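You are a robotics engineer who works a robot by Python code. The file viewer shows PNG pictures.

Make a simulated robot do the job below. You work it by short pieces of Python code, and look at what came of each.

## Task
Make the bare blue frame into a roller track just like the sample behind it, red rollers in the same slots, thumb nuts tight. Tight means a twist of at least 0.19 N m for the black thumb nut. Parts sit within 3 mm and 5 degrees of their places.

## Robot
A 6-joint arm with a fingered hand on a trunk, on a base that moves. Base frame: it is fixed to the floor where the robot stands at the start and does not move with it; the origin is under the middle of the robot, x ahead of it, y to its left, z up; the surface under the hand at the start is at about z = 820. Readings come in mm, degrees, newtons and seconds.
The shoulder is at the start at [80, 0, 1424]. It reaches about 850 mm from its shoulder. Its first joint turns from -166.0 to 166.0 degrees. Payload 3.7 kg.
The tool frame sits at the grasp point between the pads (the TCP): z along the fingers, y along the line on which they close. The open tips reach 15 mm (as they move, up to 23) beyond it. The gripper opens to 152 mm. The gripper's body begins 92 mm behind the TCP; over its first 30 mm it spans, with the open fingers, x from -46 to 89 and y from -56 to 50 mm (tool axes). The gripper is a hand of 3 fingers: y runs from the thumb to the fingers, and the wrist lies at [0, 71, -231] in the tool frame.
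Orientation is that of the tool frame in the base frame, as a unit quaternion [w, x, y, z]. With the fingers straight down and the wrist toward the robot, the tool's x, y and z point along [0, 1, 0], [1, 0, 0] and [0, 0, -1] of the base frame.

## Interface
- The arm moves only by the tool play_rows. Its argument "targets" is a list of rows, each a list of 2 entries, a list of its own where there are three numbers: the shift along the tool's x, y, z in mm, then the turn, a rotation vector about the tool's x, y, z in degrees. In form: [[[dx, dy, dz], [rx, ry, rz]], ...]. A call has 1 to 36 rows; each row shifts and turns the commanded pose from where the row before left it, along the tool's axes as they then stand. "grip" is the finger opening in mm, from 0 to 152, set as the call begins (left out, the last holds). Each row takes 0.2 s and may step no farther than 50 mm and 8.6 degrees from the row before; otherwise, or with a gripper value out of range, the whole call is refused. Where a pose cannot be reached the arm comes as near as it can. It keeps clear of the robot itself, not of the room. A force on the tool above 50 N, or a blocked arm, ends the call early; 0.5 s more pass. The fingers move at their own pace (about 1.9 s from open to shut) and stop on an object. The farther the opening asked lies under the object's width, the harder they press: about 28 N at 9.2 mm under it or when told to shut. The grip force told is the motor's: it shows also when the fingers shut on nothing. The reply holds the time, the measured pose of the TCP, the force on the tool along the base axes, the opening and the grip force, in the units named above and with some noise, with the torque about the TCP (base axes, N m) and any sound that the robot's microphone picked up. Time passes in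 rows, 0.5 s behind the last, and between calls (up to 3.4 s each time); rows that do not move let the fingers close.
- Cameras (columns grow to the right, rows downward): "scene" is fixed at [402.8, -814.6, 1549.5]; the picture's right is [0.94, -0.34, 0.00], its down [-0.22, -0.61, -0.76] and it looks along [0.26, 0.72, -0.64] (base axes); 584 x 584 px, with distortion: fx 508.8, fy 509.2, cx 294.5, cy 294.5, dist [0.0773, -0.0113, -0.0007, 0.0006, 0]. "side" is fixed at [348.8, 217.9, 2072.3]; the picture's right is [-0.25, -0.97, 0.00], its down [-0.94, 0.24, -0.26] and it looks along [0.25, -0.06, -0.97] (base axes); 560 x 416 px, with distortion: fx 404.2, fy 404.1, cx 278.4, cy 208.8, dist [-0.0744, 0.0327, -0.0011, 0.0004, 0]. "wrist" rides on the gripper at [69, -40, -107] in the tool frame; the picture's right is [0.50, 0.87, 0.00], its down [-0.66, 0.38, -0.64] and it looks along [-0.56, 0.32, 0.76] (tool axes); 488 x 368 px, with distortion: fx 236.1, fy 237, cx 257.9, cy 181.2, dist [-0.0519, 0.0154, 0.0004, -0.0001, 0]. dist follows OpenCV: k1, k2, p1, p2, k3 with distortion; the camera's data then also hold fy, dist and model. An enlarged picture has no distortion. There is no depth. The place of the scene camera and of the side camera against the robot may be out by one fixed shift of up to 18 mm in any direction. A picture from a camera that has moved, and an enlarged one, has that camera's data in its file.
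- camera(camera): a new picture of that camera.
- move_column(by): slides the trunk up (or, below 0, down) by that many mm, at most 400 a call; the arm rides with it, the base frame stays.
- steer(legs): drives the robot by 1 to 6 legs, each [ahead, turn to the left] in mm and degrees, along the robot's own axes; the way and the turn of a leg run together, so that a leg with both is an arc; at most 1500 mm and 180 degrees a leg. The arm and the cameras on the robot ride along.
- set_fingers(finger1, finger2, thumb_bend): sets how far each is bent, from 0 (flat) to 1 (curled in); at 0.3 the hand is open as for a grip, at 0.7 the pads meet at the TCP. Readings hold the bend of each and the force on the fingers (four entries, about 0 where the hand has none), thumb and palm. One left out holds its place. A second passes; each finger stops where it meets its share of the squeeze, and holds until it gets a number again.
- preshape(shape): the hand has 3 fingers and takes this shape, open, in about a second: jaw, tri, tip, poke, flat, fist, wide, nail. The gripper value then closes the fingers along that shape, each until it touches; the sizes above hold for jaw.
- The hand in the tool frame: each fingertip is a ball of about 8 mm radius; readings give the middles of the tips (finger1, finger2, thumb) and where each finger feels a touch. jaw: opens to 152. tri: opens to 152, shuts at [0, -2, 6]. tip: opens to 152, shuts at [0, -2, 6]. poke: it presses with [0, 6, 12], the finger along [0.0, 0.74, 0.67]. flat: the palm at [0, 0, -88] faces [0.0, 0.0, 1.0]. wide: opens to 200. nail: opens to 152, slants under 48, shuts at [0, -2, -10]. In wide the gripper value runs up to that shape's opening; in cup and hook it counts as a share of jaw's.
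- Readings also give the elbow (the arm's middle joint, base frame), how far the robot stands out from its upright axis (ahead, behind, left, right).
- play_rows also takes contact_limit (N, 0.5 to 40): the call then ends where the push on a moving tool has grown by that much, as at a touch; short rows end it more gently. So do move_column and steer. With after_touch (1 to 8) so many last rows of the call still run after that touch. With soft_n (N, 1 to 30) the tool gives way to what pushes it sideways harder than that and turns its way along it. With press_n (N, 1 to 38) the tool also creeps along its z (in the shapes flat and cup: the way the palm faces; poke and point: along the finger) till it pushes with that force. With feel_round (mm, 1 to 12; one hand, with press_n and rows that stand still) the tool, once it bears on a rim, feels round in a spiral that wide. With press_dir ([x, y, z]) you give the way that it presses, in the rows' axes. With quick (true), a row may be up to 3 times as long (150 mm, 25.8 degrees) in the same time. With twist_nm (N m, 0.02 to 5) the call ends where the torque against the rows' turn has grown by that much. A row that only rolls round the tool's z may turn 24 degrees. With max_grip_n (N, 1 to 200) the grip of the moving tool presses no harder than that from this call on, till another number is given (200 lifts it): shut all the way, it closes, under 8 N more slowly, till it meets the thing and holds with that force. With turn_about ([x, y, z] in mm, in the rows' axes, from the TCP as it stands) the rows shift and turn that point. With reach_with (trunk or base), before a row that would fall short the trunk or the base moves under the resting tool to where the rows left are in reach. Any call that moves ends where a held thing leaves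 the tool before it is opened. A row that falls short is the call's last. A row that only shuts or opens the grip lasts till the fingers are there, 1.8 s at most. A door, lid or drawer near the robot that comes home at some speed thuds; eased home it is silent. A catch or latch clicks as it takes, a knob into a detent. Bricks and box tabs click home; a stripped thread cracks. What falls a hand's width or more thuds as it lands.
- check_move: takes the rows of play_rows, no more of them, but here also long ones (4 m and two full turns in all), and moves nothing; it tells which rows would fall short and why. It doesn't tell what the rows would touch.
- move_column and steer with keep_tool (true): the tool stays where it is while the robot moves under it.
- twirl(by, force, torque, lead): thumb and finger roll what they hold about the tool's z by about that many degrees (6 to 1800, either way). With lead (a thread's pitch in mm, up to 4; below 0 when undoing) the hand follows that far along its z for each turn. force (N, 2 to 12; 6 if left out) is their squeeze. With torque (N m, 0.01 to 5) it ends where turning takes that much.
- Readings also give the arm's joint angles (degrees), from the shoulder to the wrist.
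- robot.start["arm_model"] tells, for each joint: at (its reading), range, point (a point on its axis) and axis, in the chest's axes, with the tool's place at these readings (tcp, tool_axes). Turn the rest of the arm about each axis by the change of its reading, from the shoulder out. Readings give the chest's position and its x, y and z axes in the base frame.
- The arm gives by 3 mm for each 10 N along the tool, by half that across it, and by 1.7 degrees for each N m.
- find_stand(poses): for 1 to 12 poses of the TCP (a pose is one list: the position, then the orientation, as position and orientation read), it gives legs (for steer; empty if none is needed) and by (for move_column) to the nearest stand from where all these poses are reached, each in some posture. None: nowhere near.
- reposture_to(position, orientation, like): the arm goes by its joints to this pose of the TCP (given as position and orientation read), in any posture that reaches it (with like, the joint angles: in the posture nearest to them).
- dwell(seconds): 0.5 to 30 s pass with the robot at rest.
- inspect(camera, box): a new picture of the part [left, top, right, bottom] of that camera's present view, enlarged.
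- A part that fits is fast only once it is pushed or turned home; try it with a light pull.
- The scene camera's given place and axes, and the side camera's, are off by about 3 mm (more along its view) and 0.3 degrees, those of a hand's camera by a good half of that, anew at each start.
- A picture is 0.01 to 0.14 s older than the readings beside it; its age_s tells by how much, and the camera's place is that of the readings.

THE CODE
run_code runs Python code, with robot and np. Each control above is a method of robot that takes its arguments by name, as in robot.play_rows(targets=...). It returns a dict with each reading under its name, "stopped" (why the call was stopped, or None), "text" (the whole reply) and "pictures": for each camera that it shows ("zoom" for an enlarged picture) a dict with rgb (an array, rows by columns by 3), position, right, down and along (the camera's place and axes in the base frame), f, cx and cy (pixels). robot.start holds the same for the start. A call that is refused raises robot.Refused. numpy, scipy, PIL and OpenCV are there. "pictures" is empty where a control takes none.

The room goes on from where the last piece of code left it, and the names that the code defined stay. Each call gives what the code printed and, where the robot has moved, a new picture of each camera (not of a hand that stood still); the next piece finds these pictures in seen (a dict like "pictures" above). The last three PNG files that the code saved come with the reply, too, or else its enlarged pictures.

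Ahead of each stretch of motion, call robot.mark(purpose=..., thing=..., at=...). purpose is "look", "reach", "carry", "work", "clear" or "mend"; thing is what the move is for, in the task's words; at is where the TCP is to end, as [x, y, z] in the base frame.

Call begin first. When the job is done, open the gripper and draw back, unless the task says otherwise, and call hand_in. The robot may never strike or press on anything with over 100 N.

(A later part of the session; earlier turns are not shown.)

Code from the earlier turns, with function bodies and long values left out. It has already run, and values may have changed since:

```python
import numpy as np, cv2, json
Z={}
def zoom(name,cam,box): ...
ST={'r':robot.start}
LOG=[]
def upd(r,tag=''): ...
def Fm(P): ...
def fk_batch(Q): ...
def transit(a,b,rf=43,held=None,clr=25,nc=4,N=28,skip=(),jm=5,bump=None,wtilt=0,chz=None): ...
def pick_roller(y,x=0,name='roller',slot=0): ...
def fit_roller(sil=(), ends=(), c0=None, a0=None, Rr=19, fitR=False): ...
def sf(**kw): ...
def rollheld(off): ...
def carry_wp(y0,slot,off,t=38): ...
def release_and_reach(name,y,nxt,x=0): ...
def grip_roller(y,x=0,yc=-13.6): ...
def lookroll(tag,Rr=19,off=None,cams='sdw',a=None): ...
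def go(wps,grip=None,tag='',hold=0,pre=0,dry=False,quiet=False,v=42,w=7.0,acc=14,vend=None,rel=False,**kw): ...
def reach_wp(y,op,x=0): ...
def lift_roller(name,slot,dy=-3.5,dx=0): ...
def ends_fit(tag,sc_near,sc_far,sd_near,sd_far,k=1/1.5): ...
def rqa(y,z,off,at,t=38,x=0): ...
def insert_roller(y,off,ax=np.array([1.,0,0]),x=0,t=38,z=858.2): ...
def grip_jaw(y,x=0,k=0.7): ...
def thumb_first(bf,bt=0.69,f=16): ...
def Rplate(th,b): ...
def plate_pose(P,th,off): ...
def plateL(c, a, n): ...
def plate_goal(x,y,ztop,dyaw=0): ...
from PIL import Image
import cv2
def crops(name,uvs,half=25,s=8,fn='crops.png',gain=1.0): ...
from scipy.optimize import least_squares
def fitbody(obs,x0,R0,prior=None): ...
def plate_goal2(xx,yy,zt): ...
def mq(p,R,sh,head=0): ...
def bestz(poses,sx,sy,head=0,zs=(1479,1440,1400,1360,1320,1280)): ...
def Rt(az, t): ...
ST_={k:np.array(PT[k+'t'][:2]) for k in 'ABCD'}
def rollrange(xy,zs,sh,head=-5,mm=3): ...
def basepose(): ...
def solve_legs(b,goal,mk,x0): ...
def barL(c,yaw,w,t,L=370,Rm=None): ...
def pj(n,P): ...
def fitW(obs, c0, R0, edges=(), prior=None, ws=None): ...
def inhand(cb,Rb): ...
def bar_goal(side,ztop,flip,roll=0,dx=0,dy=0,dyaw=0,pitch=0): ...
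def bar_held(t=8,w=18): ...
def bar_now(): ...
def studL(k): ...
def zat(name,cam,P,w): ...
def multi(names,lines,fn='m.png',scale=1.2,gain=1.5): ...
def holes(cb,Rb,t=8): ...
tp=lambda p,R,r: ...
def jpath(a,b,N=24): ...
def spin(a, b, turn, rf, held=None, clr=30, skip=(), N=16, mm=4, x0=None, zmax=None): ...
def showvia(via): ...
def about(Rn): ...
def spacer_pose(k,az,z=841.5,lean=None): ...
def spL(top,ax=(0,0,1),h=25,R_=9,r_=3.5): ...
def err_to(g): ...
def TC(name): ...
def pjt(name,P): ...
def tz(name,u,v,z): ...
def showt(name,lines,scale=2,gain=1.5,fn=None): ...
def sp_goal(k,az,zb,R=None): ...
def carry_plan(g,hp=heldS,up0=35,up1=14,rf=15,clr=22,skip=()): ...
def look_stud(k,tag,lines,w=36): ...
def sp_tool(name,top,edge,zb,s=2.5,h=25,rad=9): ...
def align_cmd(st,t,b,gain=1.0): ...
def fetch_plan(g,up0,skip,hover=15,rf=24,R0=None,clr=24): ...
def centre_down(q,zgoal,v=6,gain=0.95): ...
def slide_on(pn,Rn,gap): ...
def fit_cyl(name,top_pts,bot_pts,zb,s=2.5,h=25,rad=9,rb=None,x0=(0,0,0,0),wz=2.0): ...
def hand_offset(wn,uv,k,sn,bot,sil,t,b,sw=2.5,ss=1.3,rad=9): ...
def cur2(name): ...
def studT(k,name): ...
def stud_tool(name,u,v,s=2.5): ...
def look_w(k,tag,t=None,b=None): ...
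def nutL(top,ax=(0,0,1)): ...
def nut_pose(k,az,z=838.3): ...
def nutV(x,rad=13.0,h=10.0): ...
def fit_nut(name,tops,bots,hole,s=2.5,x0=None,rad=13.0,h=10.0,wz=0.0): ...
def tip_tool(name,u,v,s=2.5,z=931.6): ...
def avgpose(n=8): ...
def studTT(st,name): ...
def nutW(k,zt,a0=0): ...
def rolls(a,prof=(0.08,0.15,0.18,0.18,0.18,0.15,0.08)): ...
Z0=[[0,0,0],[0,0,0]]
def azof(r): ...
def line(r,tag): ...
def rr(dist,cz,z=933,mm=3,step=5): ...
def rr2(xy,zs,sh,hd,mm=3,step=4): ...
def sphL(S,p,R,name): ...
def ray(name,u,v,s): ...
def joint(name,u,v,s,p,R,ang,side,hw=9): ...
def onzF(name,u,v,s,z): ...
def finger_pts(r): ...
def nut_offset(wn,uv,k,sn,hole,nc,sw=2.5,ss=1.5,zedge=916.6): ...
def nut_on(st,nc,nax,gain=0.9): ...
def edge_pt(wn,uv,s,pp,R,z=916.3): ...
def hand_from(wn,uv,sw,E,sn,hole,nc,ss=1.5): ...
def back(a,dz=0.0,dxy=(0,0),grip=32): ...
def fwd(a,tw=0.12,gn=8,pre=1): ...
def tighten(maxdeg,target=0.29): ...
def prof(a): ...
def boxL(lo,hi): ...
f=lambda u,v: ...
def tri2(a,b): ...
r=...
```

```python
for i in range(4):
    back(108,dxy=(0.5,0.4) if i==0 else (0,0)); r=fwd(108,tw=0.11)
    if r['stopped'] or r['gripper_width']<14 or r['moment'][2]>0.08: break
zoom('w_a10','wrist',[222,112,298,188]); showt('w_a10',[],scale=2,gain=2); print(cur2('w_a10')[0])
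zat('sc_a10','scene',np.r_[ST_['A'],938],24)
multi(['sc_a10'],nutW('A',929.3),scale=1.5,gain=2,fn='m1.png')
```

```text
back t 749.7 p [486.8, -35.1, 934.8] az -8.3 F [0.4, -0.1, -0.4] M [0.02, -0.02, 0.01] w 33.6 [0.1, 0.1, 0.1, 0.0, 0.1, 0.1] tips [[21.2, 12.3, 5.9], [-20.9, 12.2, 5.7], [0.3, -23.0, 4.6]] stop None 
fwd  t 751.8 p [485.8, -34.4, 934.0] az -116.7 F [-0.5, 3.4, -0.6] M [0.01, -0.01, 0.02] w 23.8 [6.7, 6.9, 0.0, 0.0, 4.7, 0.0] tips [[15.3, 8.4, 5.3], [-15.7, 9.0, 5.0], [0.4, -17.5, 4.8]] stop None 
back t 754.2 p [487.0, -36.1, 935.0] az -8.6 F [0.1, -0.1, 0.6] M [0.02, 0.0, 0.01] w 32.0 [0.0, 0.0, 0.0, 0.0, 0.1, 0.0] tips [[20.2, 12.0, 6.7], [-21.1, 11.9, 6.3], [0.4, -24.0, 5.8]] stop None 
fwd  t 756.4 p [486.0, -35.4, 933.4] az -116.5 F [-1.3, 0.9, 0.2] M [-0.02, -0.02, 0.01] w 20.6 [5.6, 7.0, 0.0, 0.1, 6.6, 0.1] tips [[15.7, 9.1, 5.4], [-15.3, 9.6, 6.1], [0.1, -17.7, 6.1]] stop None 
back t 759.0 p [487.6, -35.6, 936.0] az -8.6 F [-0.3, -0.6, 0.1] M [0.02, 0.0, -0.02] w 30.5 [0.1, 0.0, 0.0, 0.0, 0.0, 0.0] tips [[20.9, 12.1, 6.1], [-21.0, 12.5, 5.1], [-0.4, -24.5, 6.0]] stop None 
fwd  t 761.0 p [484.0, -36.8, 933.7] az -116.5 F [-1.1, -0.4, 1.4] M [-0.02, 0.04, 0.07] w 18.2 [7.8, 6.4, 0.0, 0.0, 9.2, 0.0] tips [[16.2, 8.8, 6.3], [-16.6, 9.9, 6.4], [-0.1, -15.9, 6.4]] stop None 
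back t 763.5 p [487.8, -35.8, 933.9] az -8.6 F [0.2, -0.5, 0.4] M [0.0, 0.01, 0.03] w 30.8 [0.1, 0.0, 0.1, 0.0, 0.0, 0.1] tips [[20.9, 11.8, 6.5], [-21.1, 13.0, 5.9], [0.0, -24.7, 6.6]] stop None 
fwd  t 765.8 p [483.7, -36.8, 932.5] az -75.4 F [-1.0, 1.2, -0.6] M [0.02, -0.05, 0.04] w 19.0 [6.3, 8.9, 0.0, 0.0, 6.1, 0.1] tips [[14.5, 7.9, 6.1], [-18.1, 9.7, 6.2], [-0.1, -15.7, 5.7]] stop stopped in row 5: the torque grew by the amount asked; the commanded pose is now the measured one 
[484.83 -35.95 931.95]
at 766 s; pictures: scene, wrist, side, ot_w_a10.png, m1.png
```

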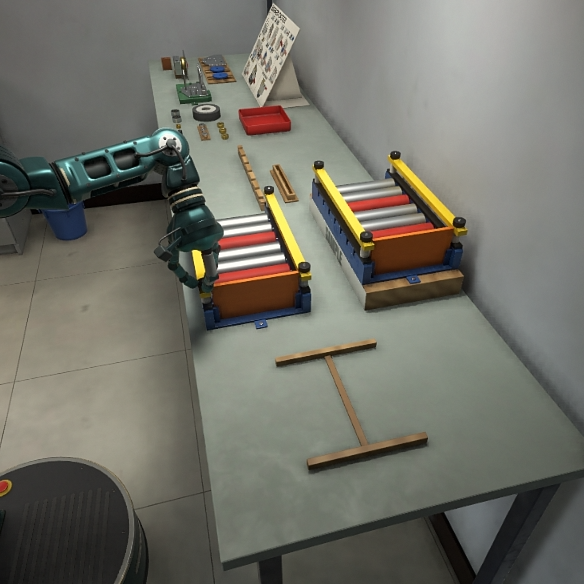

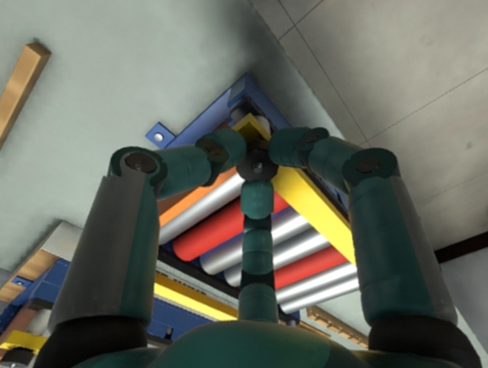

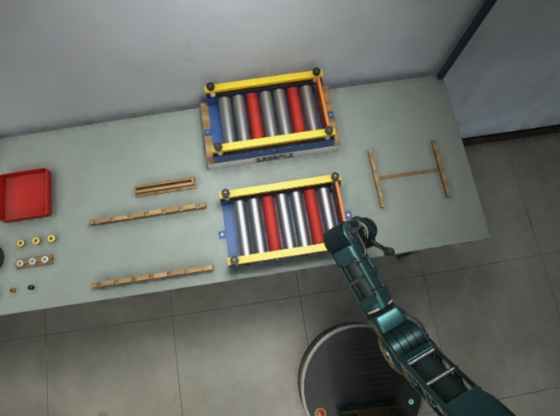

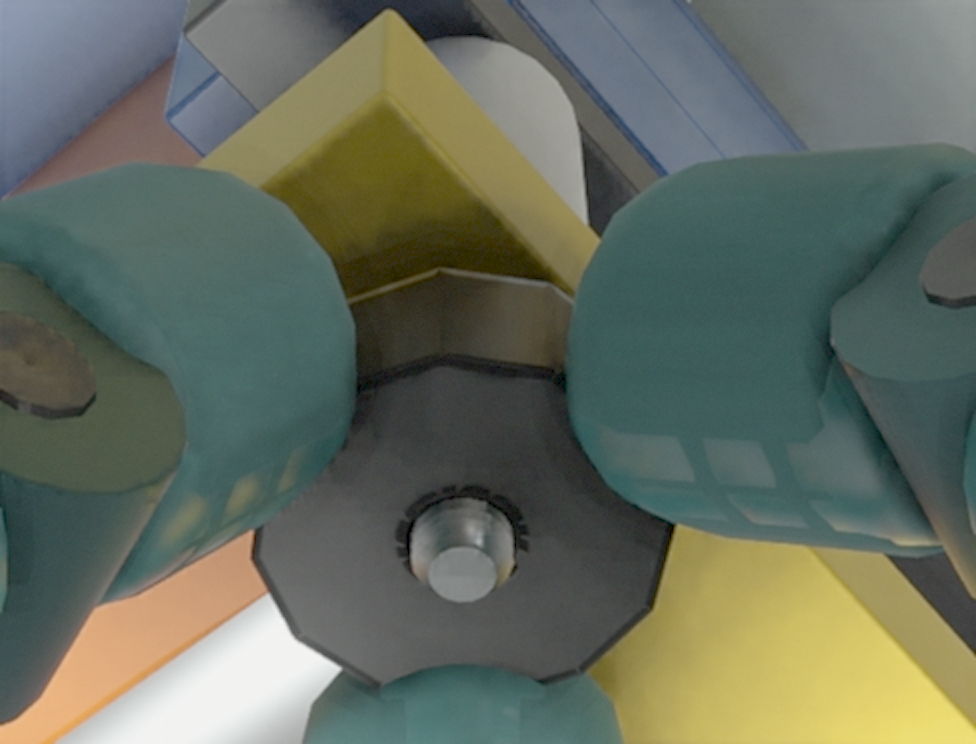

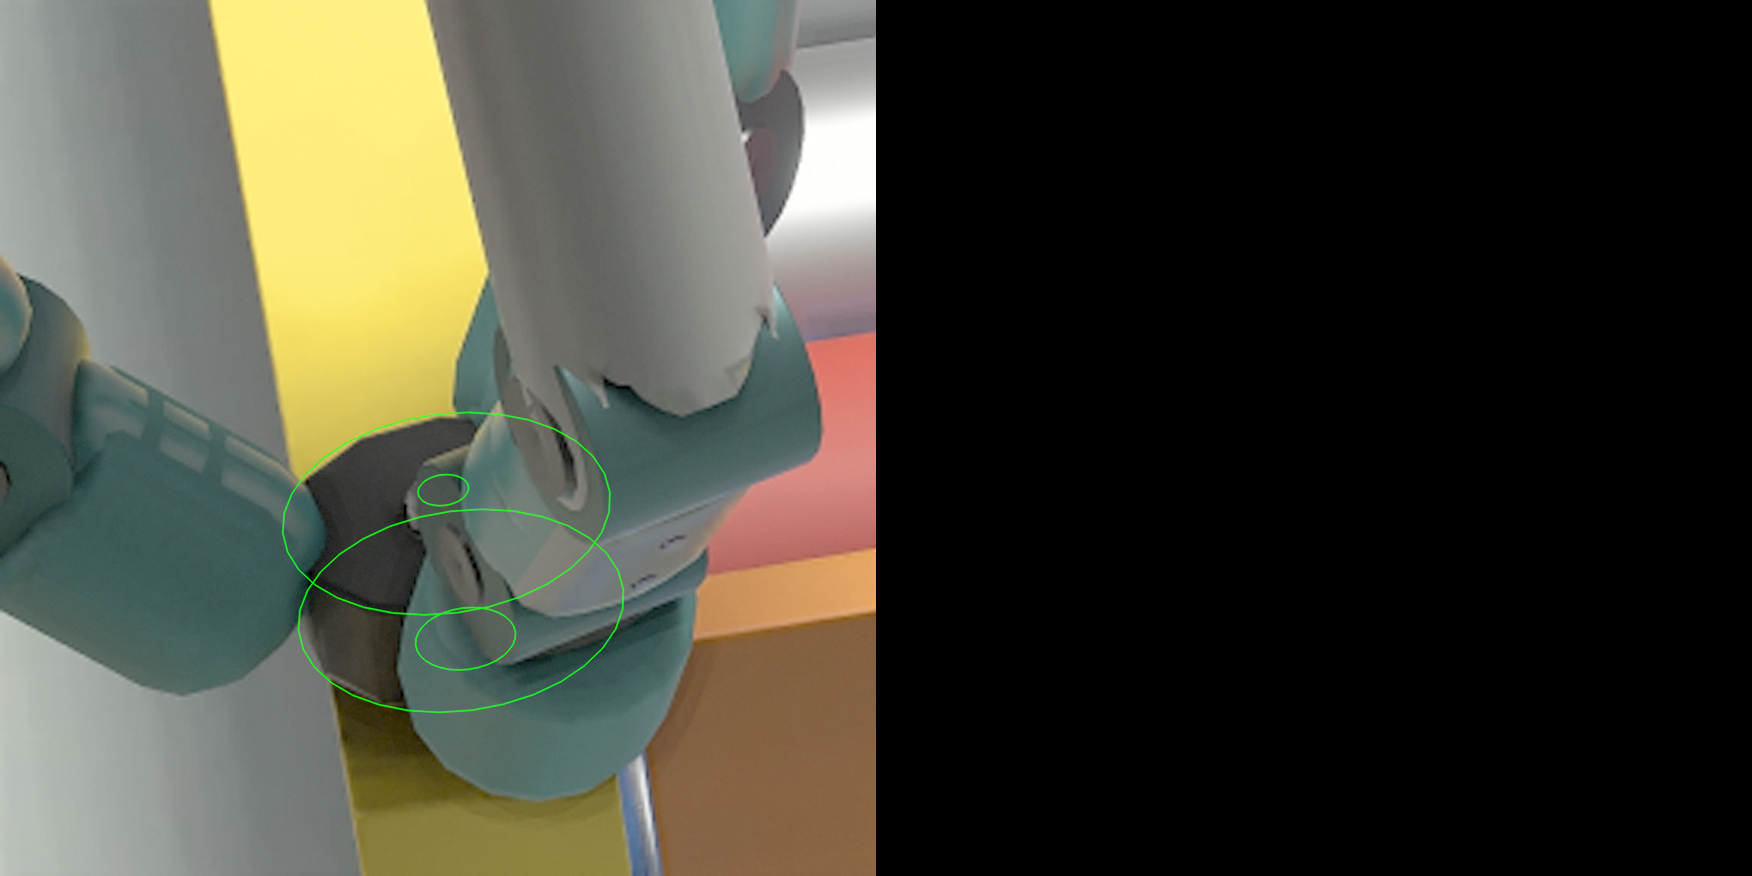

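```python
a10=fit_nut('w_a10',[(255,531),(253,561),(298,638),(380,686),(582,672),(652,609),(672,530),(441,358),(560,374)],[(440,268),(554,283)],[(462,542)],s=2,x0=(0,0,4),wz=0.3)
a9=fit_nut('w_a9',[(263,520),(286,592),(360,653),(566,660),(647,606),(686,524),(596,361),(484,326),(370,350)],[(371,262),(482,238),(590,267)],[(472,513)],s=2,x0=(0,0,4),wz=0.3)
showt('w_a10',a10[2],scale=2,gain=2)
print(ST['r']['text'])
```

```text
top [-2.31  1.58  5.15] axis [0.6 1.1] collar bottom [-2.17  1.83 18.15] rms px 2.63
top [0.06 0.95 4.33] axis [-0.  -1.1] collar bottom [ 0.05  0.69 17.33] rms px 1.53
time_s: 765.8
position: [483.7, -36.8, 932.5]
orientation: [-0.001, -0.127, 0.992, 0.0]
ft_force: [-1.0, 1.2, -0.6]
moment: [0.02, -0.05, 0.04]
gripper_width: 19.0
finger_force: 8.3
shape: tip
bend: [0.66, 0.64, 0.65]
finger forces: [6.3, 8.9, 0.0, 0.0, 6.1, 0.1]
fingertips: [[14.5, 7.9, 6.1], [-18.1, 9.7, 6.2], [-0.1, -15.7, 5.7]]
touch: [[7.3, 5.6, 5.6], [-13.3, 8.1, 5.9], [-1.9, -11.5, 5.7]]
joint angles: [-21.4, 25.6, 0.0, 67.3, -40.0, -91.7, -92.7]
elbow: [210.3, -32.1, 1184.6]
joints allow a turn about the tool's z of: [270.0, -70.0]
trunk travel left (down, up): [-839.0, 1.0]
robot x, y, heading: [-38.4, -64.0, -7.9]
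stands out: [571.0, 268.0, 304.0, 304.0]
chest position: [-41.2, -60.7, 1478.3]
chest axes: [[0.9907, -0.1362, 0.0002], [0.1362, 0.9907, 0.0], [-0.0002, 0.0, 1.0]]
stopped in row 5: the torque grew by the amount asked; the commanded pose is now the measured one
at 766 s; pictures: ot_w_a10.png
```

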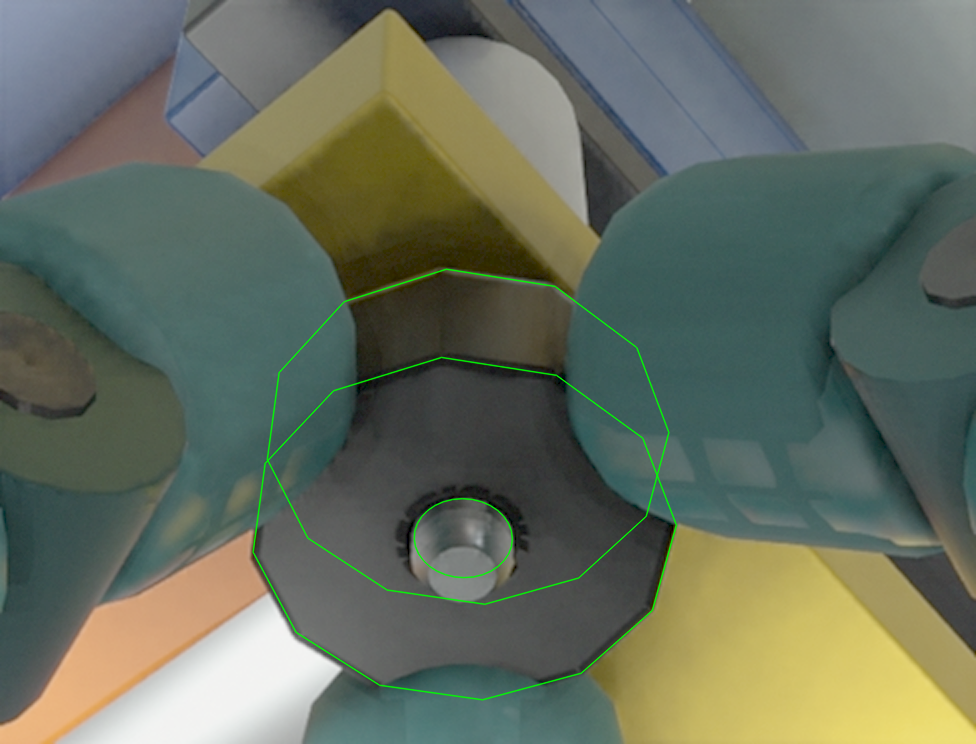

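```python
robot.mark(purpose='work',thing='black thumb nut',at=[486.6,-35.5,931.5])
back(17,dz=2.0,dxy=(-2.3,0.8),grip=31)
zoom('w_a11','wrist',[222,112,298,188]); showt('w_a11',[],scale=2,gain=2); print(cur2('w_a11')[0])
```

```text
back t 767.8 p [487.4, -35.0, 932.6] az -58.2 F [0.2, 0.0, 0.1] M [-0.01, -0.02, 0.01] w 30.1 [0.1, 0.0, 0.1, 0.0, 0.0, 0.1] tips [[19.1, 12.3, 6.1], [-21.0, 12.1, 6.3], [-0.3, -23.2, 5.8]] stop None 
[486.74 -32.69 931.05]
at 768 s; pictures: scene, wrist, side, ot_w_a11.png
```

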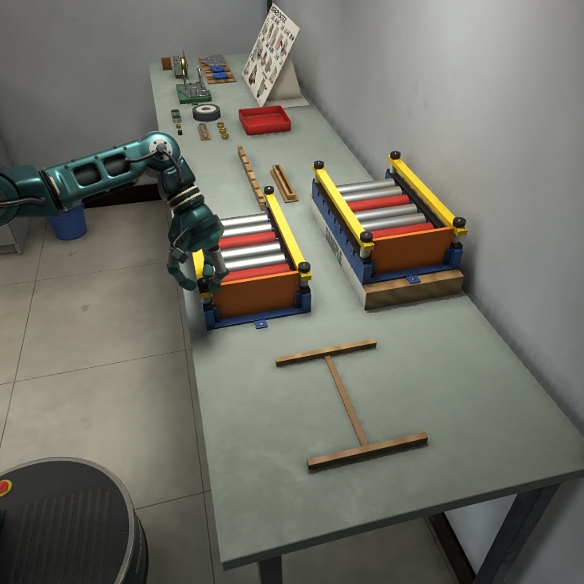

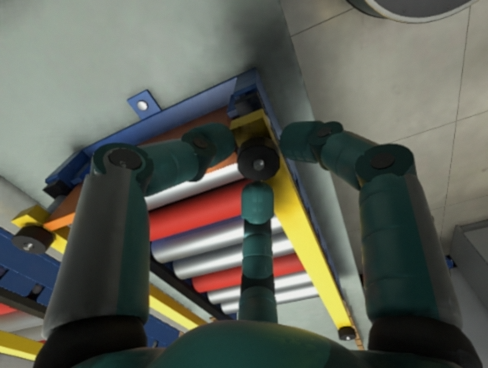

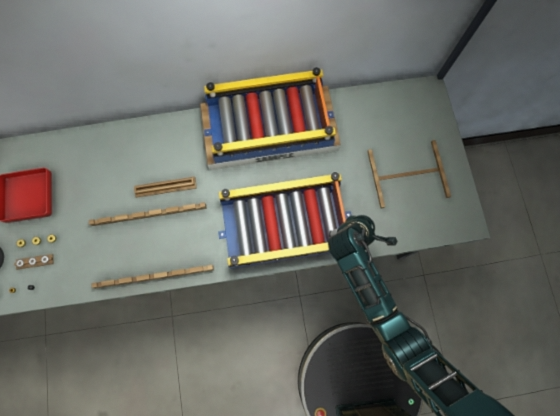

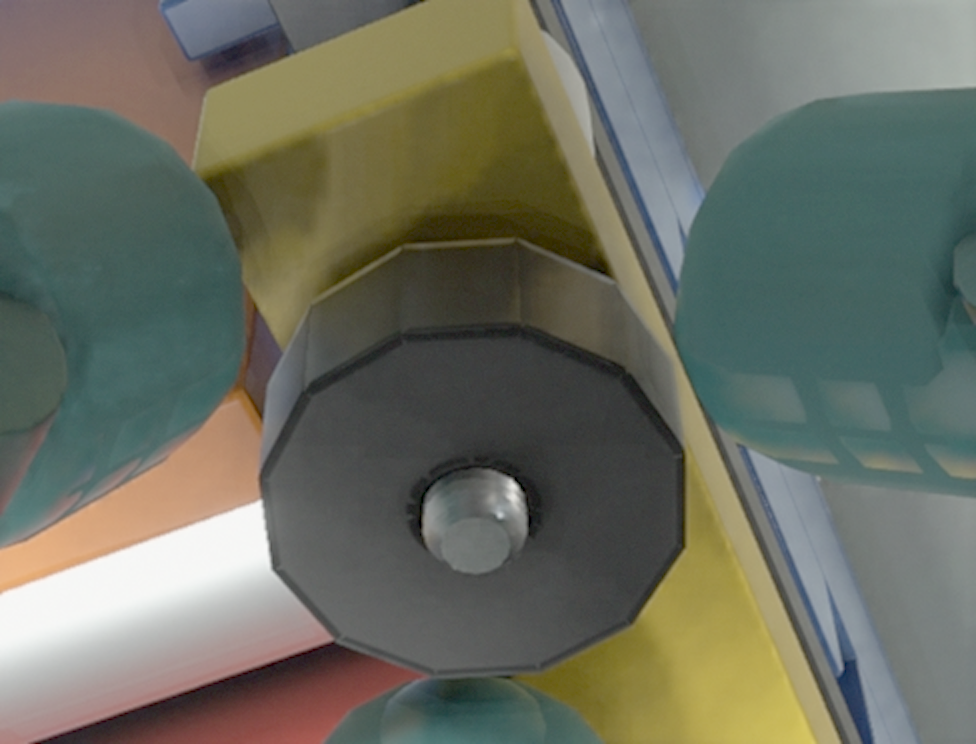

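```python
a11=fit_nut('w_a11',[(261,478),(275,568),(338,640),(436,674),(540,671),(631,625),(683,547),(683,456),(623,370),(521,326),(402,336),(305,389)],[(402,245),(518,239),(613,281),(311,305)],[(474,514)],s=2,x0=(0,0,4),wz=0.1)
```

```text
top [0.46 0.79 4.05] axis [-0.6 -0. ] collar bottom [ 0.32  0.78 17.05] rms px 0.8
at 768 s; pictures: none, as the robot has not moved
```

```python
r=upd(robot.play_rows(targets=[[[0.3,0,1.1],[0,0,1.5]],[[0,0,0],[0,0,1.5]],Z0],grip=0,max_grip_n=18)); line(r,'grip'); m0=r['moment'][2]
r=upd(robot.play_rows(targets=[[[0,0,0],[0,0,2.0]]]*18,twist_nm=float(np.clip(0.29-m0,0.1,0.36)))); line(r,'tight'); print(r['touch'],r.get('sound')); print(r['text'])
zoom('w_a12','wrist',[222,112,298,188]); showt('w_a12',[],scale=2,gain=2); print(cur2('w_a12')[0])
```

```text
grip t 768.9 p [488.0, -35.0, 930.3] az -61.4 F [0.6, -0.2, 0.0] M [0.01, 0.05, 0.01] w 13.5 [4.0, 2.3, 0.1, 0.0, 3.1, 0.0] tips [[13.8, 8.4, 5.7], [-12.8, 8.2, 5.8], [0.0, -14.9, 6.2]] stop None 
tight t 773.8 p [487.8, -36.5, 931.2] az -97.2 F [1.5, -1.7, 0.4] M [-0.05, -0.07, 0.03] w 12.7 [6.9, 6.1, 0.0, 0.0, 7.0, 0.1] tips [[13.6, 7.8, 7.2], [-12.1, 7.3, 5.0], [0.1, -13.5, 4.9]] stop None 
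[[11.6, 6.5, 6.7], [-9.0, 5.8, 4.9], [1.4, -10.9, 5.5]] None
time_s: 773.8
position: [487.8, -36.5, 931.2]
orientation: [-0.002, 0.063, 0.998, -0.003]
ft_force: [1.5, -1.7, 0.4]
moment: [-0.05, -0.07, 0.03]
gripper_width: 12.7
finger_force: 18.3
shape: tip
bend: [0.65, 0.68, 0.67]
finger forces: [6.9, 6.1, 0.0, 0.0, 7.0, 0.1]
fingertips: [[13.6, 7.8, 7.2], [-12.1, 7.3, 5.0], [0.1, -13.5, 4.9]]
touch: [[11.6, 6.5, 6.7], [-9.0, 5.8, 4.9], [1.4, -10.9, 5.5]]
joint angles: [-21.0, 32.5, 0.0, 54.8, -38.1, -101.1, -72.6]
elbow: [241.8, -24.5, 1212.2]
joints allow a turn about the tool's z of: [50.0, -90.0]
trunk travel left (down, up): [-839.0, 1.0]
robot x, y, heading: [-38.3, -64.0, -7.9]
stands out: [578.0, 268.0, 304.0, 304.0]
chest position: [-40.0, -61.9, 1478.0]
chest axes: [[0.9907, -0.1361, -0.0002], [0.1361, 0.9907, 0.0003], [0.0001, -0.0003, 1.0]]
[489.6  -35.33 929.64]
at 774 s; pictures: scene, wrist, side, ot_w_a12.png
```

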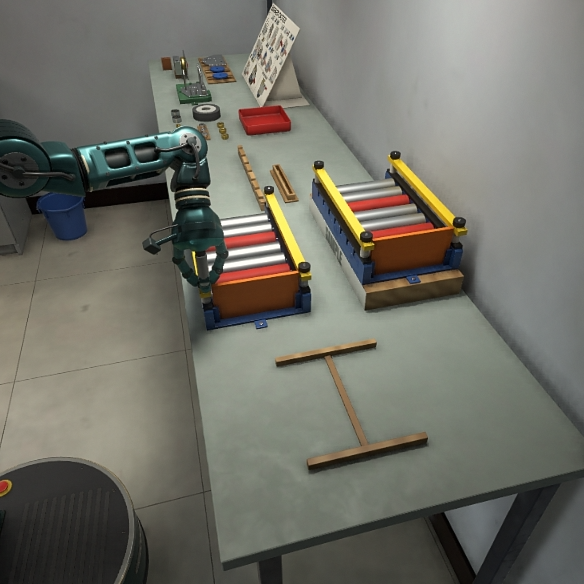

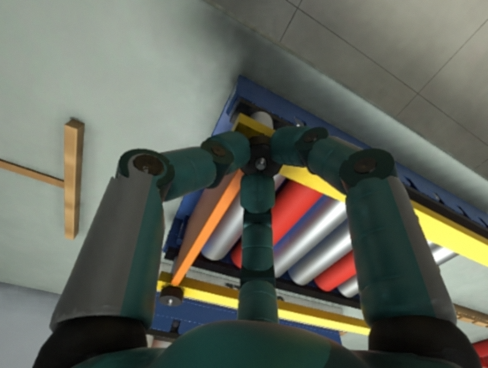

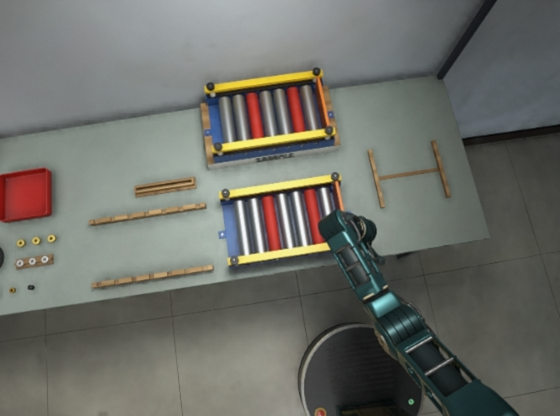

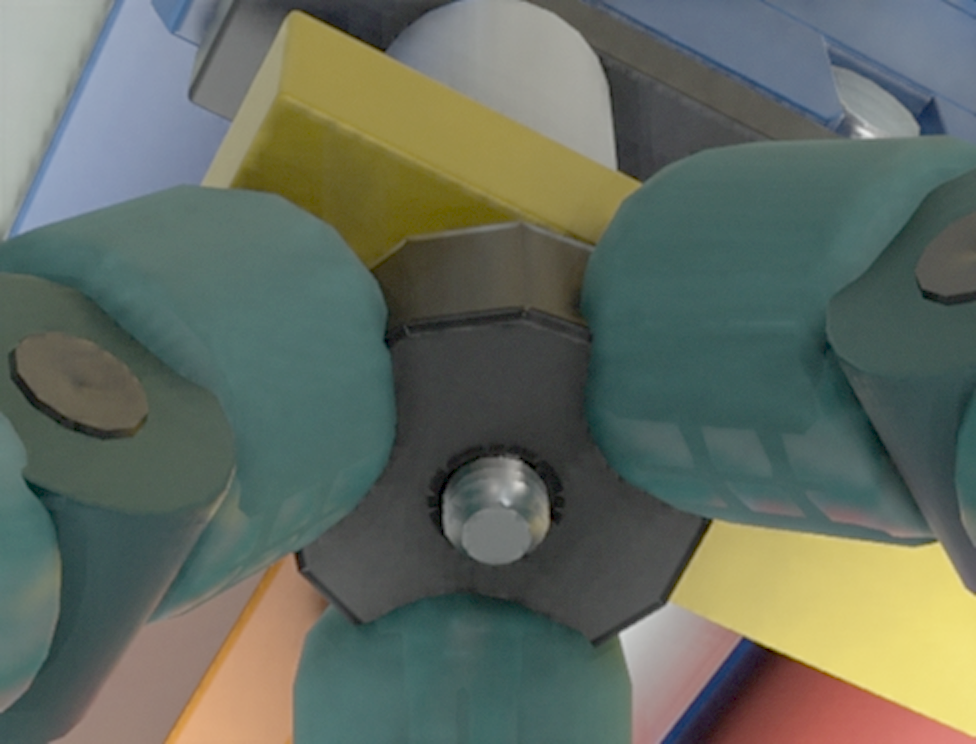

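```python
for i,(t,r_) in enumerate(LOG):
    if r_['time_s']>380 and r_.get('shape')=='tip' and (r_['finger_force']>11 or r_['stopped']):
        print(i,r_['time_s'],r_['position'],'az %.0f'%azof(r_),'M',r_['moment'],'F',r_['ft_force'],'w',r_['gripper_width'],'gf',r_['finger_force'],r_['finger forces'],r_['fingertips'],(r_['stopped'] or '')[:30])
def phase(name,tops,bots,hole,s=2):
    f=lambda P:(np.array(P,float).reshape(-1,2)+.5)/s-.5
    T,B,H=f(tops),f(bots),f(hole); best=None
    for a0 in np.radians([0,8,15,23]):
        def res(x):
            t,b,c,ax=nutV(np.r_[x[:3],0,0,x[3]]); pt=pjt(name,t); pb=pjt(name,b)
            return np.ravel([q-pt[np.argmin(np.linalg.norm(pt-q,axis=1))] for q in T]+[q-pb[np.argmin(np.linalg.norm(pb-q,axis=1))] for q in B]+[q-pjt(name,c) for q in H])
        o=least_squares(res,[0,0,4,a0])
        if best is None or o.cost<best.cost: best=o
    p,R=cur2(name); v=R@np.array([np.cos(best.x[3]),np.sin(best.x[3]),0])
    print(name,np.round(best.x[:3],2),'tool phase',np.round(np.degrees(best.x[3])%30,1),'world phase',np.round(np.degrees(np.arctan2(v[1],v[0]))%30,1),'rms',np.round(np.sqrt(2*best.cost/len(best.fun)),2))
phase('w_a10',[(255,531),(253,561),(298,638),(380,686),(582,672),(652,609),(672,530),(441,358),(560,374)][1:],[(440,268),(554,283)],[(462,542)])
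phase('w_a11',[(261,478),(275,568),(338,640),(436,674),(540,671),(631,625),(683,547),(683,456),(623,370),(521,326),(402,336),(305,389)],[(402,245),(518,239),(613,281),(311,305)],[(474,514)])
phase('w_a12',[(409,332),(523,314),(299,571),(358,624),(596,646),(668,602),(710,520)],[(408,240),(522,222)],[(496,503)])
```

```text
187 428.7 [518.5, 293.1, 934.8] az 117 M [-0.06, 0.01, -0.04] F [-3.6, -1.9, 2.1] w 21.2 gf 8.3 [6.7, 6.7, 0.0, 0.0, 7.7, 0.0] [[14.9, 9.2, 4.9], [-15.3, 8.3, 6.2], [0.7, -18.7, 6.4]] stopped in row 6: the torque g
190 437.4 [517.3, 292.8, 930.1] az 159 M [0.02, -0.02, 0.06] F [3.0, 1.6, -0.1] w 21.2 gf 18.4 [15.0, 14.6, 0.0, 0.0, 17.4, 0.0] [[15.3, 8.0, 5.2], [-15.7, 8.9, 5.2], [-0.4, -17.3, 5.2]] 
191 442.3 [516.3, 294.1, 929.7] az 141 M [0.0, 0.0, 0.24] F [-3.0, 0.0, -1.1] w 21.1 gf 17.9 [18.4, 13.7, 0.0, 0.0, 16.9, 0.1] [[14.9, 9.1, 5.7], [-15.7, 8.9, 5.2], [0.2, -16.7, 4.9]] stopped in row 11: the torque 
208 482.3 [694.6, 107.9, 924.9] az -5 M [0.0, 0.03, 0.01] F [1.1, 0.2, -0.4] w 28.6 gf 9.3 [5.1, 4.8, 0.1, 0.0, 10.4, 0.1] [[15.4, 9.2, 5.5], [-16.1, 8.5, 5.7], [0.2, -23.8, 5.6]] stopped in row 6: the force on
215 501.0 [720.6, 275.2, 947.6] az 41 M [0.0, 0.02, 0.01] F [-1.2, 0.4, 1.2] w 21.5 gf 7.1 [5.8, 5.8, 0.0, 0.1, 6.8, 0.0] [[15.8, 9.1, 6.2], [-15.6, 9.3, 4.6], [0.5, -17.7, 6.3]] stopped in row 7: the force on
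245 574.0 [717.8, 274.4, 930.7] az -21 M [0.0, 0.02, -0.09] F [0.9, 1.1, 0.6] w 18.6 gf 8.4 [4.6, 5.8, 0.1, 0.0, 5.7, 0.0] [[15.2, 9.0, 6.1], [-15.1, 7.8, 4.8], [-0.4, -16.6, 6.1]] stopped in row 6: the torque g
246 575.9 [719.7, 274.0, 930.6] az -24 M [0.02, -0.02, 0.11] F [0.3, 2.5, -0.1] w 18.8 gf 18.2 [13.2, 16.7, 0.1, 0.0, 12.2, 0.0] [[13.2, 8.9, 5.4], [-12.7, 7.9, 4.2], [0.7, -13.4, 4.9]] 
247 580.0 [719.1, 277.4, 929.0] az -39 M [-0.09, -0.01, 0.25] F [-2.2, 3.2, -0.5] w 18.8 gf 17.8 [10.6, 17.4, 0.0, 0.0, 15.6, 0.1] [[13.2, 8.9, 5.4], [-11.7, 6.9, 4.0], [0.1, -14.5, 6.2]] stopped in row 9: the torque g
285 673.2 [686.8, -53.2, 930.6] az -100 M [0.02, -0.02, -0.11] F [2.0, 0.5, -0.4] w 23.3 gf 8.0 [7.3, 5.5, 0.1, 0.1, 7.1, 0.0] [[15.1, 7.7, 5.0], [-16.8, 9.1, 4.7], [0.2, -19.6, 5.5]] stopped in row 6: the torque g
286 674.2 [686.8, -52.9, 930.3] az -103 M [-0.01, -0.01, 0.03] F [2.6, 0.0, 0.6] w 22.7 gf 17.8 [13.3, 12.6, 0.1, 0.0, 14.6, 0.0] [[12.7, 7.4, 4.9], [-16.8, 9.1, 4.7], [0.7, -17.4, 5.2]] 
287 678.1 [688.1, -53.6, 931.7] az -117 M [0.03, 0.02, 0.27] F [3.0, -1.9, 0.8] w 22.7 gf 17.6 [18.6, 14.4, 0.0, 0.1, 16.8, 0.0] [[14.6, 8.2, 4.3], [-16.8, 9.1, 4.7], [0.3, -17.8, 5.2]] stopped in row 10: the torque 
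298 702.8 [486.1, -31.8, 932.8] az -122 M [0.05, 0.03, 0.09] F [-0.6, 2.9, -0.9] w 18.0 gf 8.1 [4.8, 13.0, 0.1, 0.0, 10.0, 0.1] [[13.7, 8.3, 5.3], [-15.9, 8.9, 7.0], [-0.2, -19.3, 6.8]] stopped in row 6: the torque g
324 765.8 [483.7, -36.8, 932.5] az -75 M [0.02, -0.05, 0.04] F [-1.0, 1.2, -0.6] w 19.0 gf 8.3 [6.3, 8.9, 0.0, 0.0, 6.1, 0.1] [[14.5, 7.9, 6.1], [-18.1, 9.7, 6.2], [-0.1, -15.7, 5.7]] stopped in row 5: the torque g
326 768.9 [488.0, -35.0, 930.3] az -61 M [0.01, 0.05, 0.01] F [0.6, -0.2, 0.0] w 13.5 gf 12.4 [4.0, 2.3, 0.1, 0.0, 3.1, 0.0] [[13.8, 8.4, 5.7], [-12.8, 8.2, 5.8], [0.0, -14.9, 6.2]] 
327 773.8 [487.8, -36.5, 931.2] az -97 M [-0.05, -0.07, 0.03] F [1.5, -1.7, 0.4] w 12.7 gf 18.3 [6.9, 6.1, 0.0, 0.0, 7.0, 0.1] [[13.6, 7.8, 7.2], [-12.1, 7.3, 5.0], [0.1, -13.5, 4.9]] 
w_a10 [-2.11  1.5   4.64] tool phase 24.3 world phase 20.1 rms 1.28
w_a11 [0.53 0.74 3.9 ] tool phase 10.9 world phase 20.7 rms 0.86
w_a12 [1.95 1.48 4.05] tool phase 6.1 world phase 16.6 rms 3.17
at 774 s; pictures: none, as the robot has not moved
```

```python
zat('sc_a12','scene',np.r_[ST_['A'],930],24); zat('sc_b','scene',np.r_[ST_['B'],930],24)
multi(['sc_a12','sc_b'],[],scale=1.5,gain=2.2,fn='m1.png')
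for n in ['w_nD16','w_nD17','w_nC7','w_nB6']:
    print(n,cur2(n)[0])
ims=[(255*(np.array(Z[n]['rgb'])/255.)**0.5).astype(np.uint8) for n in ['w_nD16','w_nC7','w_nB6','w_a12']]
print([i.shape for i in ims])
ims=[cv2.resize(i,(732,558)) for i in ims]
Image.fromarray(np.vstack([np.hstack(ims[:2]),np.hstack(ims[2:])])).save('cmp.png')
```

```text
w_nD16 [517.29 290.15 929.52]
w_nD17 [515.96 290.46 930.73]
w_nC7 [717.54 277.8  929.87]
w_nB6 [687.45 -54.43 929.35]
[(372, 488, 3), (372, 488, 3), (372, 488, 3), (372, 488, 3)]
at 774 s; pictures: m1.png, cmp.png
```

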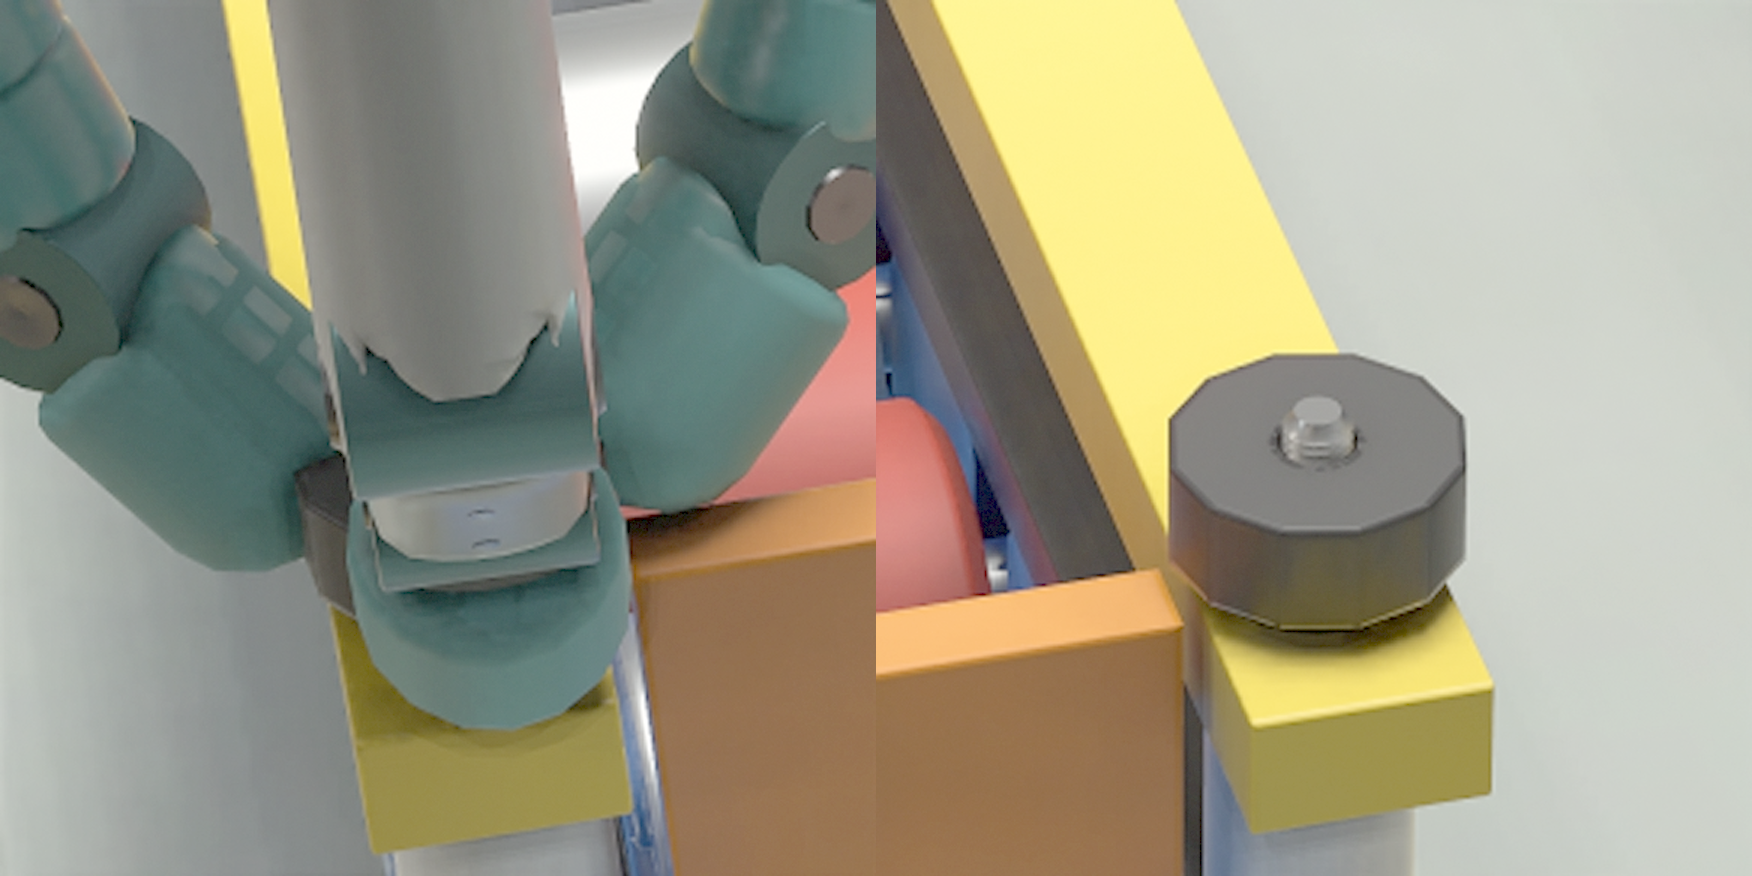

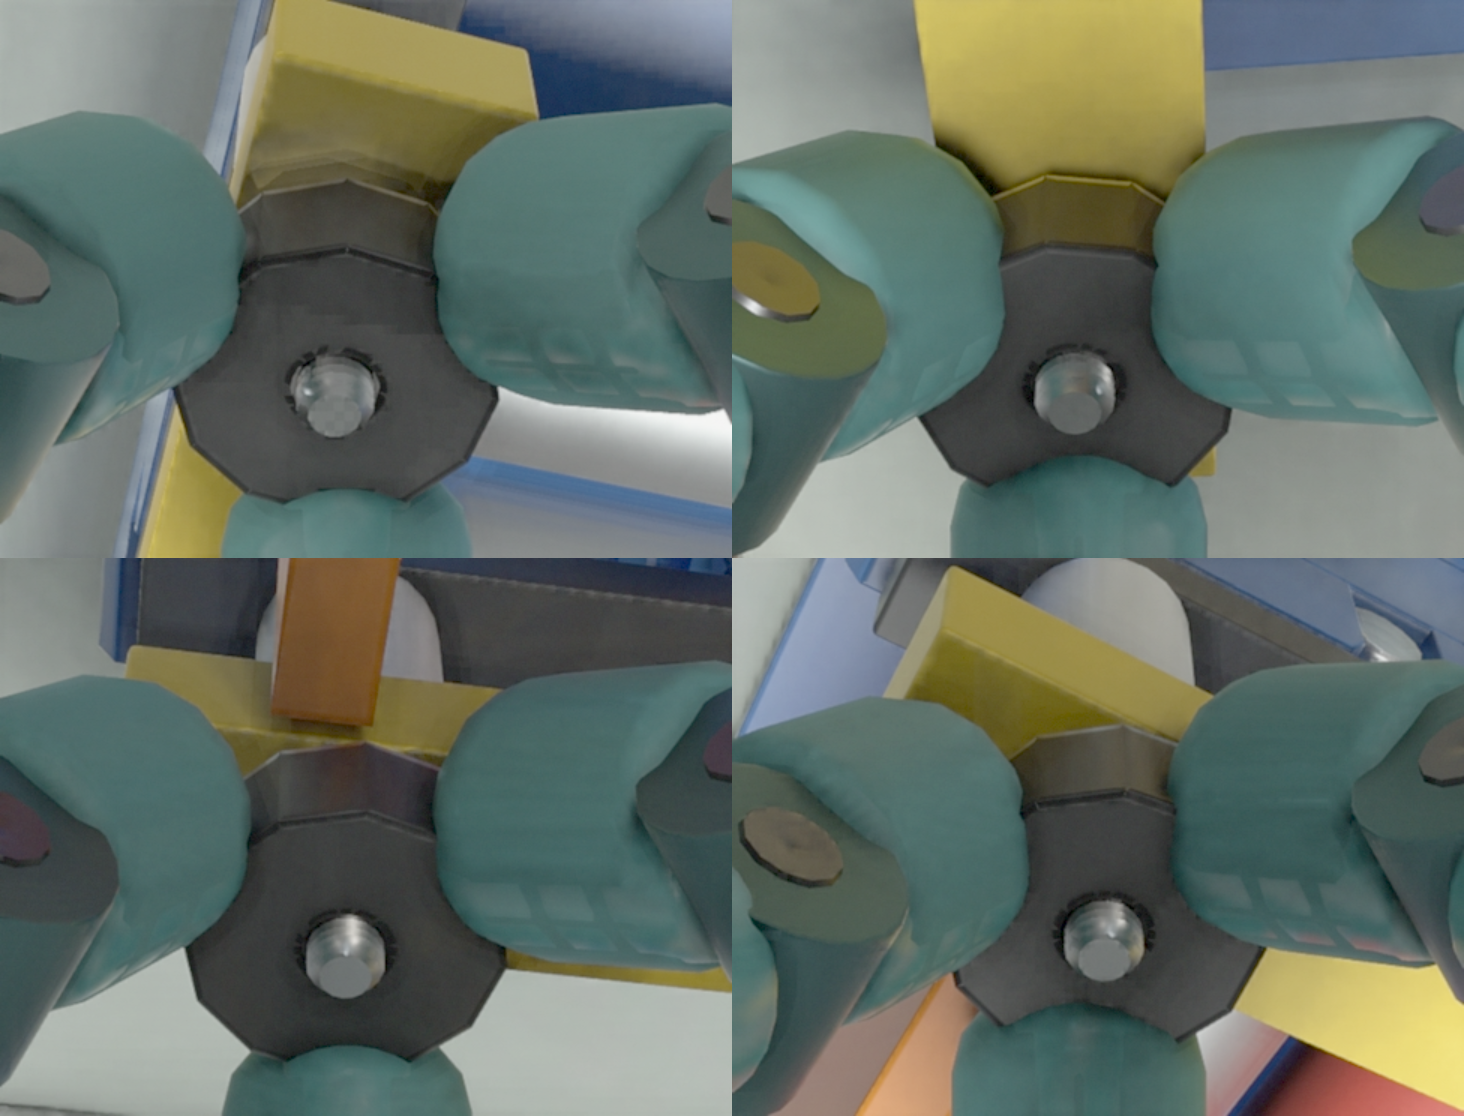

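```python
back(45,grip=31)
r=upd(robot.play_rows(targets=[Z0,Z0],grip=0,max_grip_n=8)); line(r,'close')
r=upd(robot.play_rows(targets=[[[0,0,0],[0,0,1.5]]]*2+[Z0],grip=0,max_grip_n=18)); line(r,'grip'); m0=r['moment'][2]; print(r['finger_force'],r['touch'])
zoom('w_a13','wrist',[222,112,298,188]); showt('w_a13',[],scale=2,gain=2); print(cur2('w_a13')[0])
```

```text
back t 776.5 p [487.3, -34.6, 929.7] az -52.4 F [-0.5, 0.2, -0.8] M [0.01, 0.02, 0.01] w 31.5 [0.1, 0.0, 0.1, 0.0, 0.0, 0.0] tips [[21.4, 11.6, 6.1], [-20.9, 12.5, 6.2], [0.0, -23.5, 6.0]] stop None 
close t 777.8 p [489.0, -34.7, 930.9] az -52.4 F [2.4, -0.3, 0.6] M [-0.04, 0.14, 0.0] w 13.1 [5.0, 4.2, 0.0, 0.1, 5.7, 0.0] tips [[14.8, 8.1, 6.0], [-13.0, 6.6, 4.7], [-0.2, -13.0, 5.7]] stop None 
grip t 778.8 p [490.5, -34.8, 930.6] az -55.2 F [3.6, 1.2, 4.0] M [-0.1, -0.17, 0.13] w 13.9 [19.5, 14.2, 0.1, 0.0, 15.1, 0.1] tips [[15.4, 8.7, 6.4], [-10.3, 5.8, 4.6], [0.0, -10.6, 5.1]] stop None 
17.8 [[13.7, 7.3, 5.6], [-7.7, 5.1, 3.7], [1.5, -8.2, 5.0]]
[490.03 -32.94 929.14]
at 779 s; pictures: scene, wrist, side, ot_w_a13.png
```

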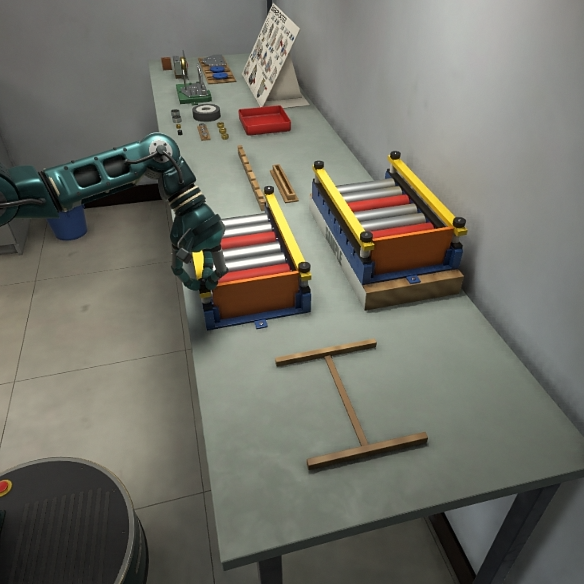

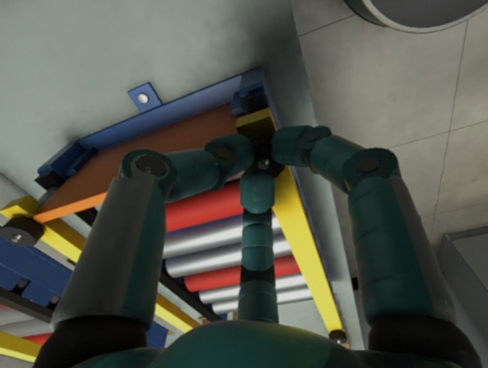

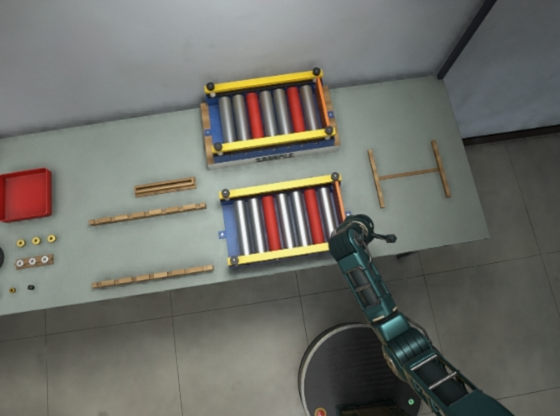

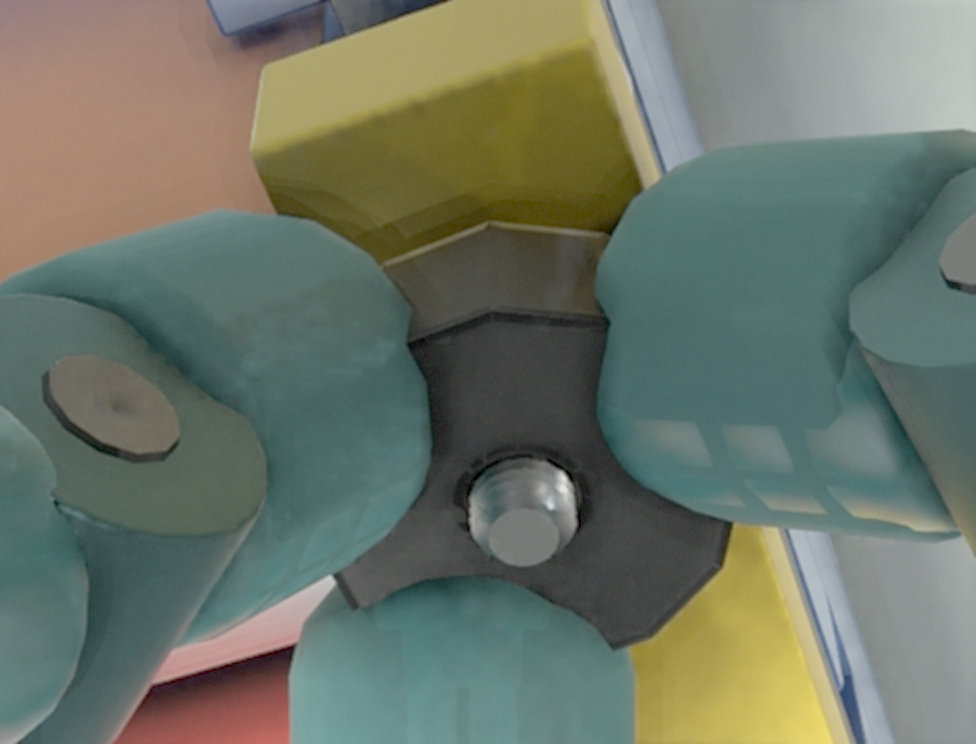

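```python
r=upd(robot.play_rows(targets=[[[0,0,0],[0,0,2.0]]]*22,twist_nm=0.19)); line(r,'tight'); print(r['touch'],r.get('sound')); print(r['text'])
zoom('w_a14','wrist',[222,112,298,188]); showt('w_a14',[],scale=2,gain=2); print(cur2('w_a14')[0])
zat('sc_a14','scene',np.r_[ST_['A'],930],24); multi(['sc_a14'],[],scale=1.5,gain=2.2,fn='m1.png')
```

```text
tight t 781.0 p [491.0, -35.6, 930.9] az -65.2 F [3.7, 0.2, 1.2] M [-0.03, 0.02, 0.28] w 13.9 [21.0, 15.5, 0.0, 0.0, 20.4, 0.0] tips [[15.4, 8.7, 6.4], [-10.3, 5.8, 4.6], [0.0, -10.6, 5.1]] stop stopped in row 7: the torque grew by the amount asked; the commanded pose is now the measured one 
[[14.1, 7.8, 6.2], [-7.8, 6.0, 4.6], [0.9, -9.8, 5.7]] None
time_s: 781.0
position: [491.0, -35.6, 930.9]
orientation: [-0.001, -0.215, 0.977, -0.001]
ft_force: [3.7, 0.2, 1.2]
moment: [-0.03, 0.02, 0.28]
gripper_width: 13.9
finger_force: 17.7
shape: tip
bend: [0.65, 0.69, 0.67]
finger forces: [21.0, 15.5, 0.0, 0.0, 20.4, 0.0]
fingertips: [[15.4, 8.7, 6.4], [-10.3, 5.8, 4.6], [0.0, -10.6, 5.1]]
touch: [[14.1, 7.8, 6.2], [-7.8, 6.0, 4.6], [0.9, -9.8, 5.7]]
joint angles: [-21.3, 24.2, 0.0, 69.1, -39.3, -85.4, -101.0]
elbow: [204.8, -33.3, 1180.0]
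joints allow a turn about the tool's z of: [80.0, -60.0]
trunk travel left (down, up): [-838.0, 2.0]
robot x, y, heading: [-38.3, -64.0, -7.9]
stands out: [575.0, 268.0, 304.0, 304.0]
chest position: [-39.8, -61.6, 1478.0]
chest axes: [[0.9907, -0.1362, -0.0003], [0.1362, 0.9907, 0.0001], [0.0003, -0.0001, 1.0]]
stopped in row 7: the torque grew by the amount asked; the commanded pose is now the measured one
[491.17 -33.81 928.5 ]
at 781 s; pictures: scene, wrist, side, ot_w_a14.png, m1.png
```

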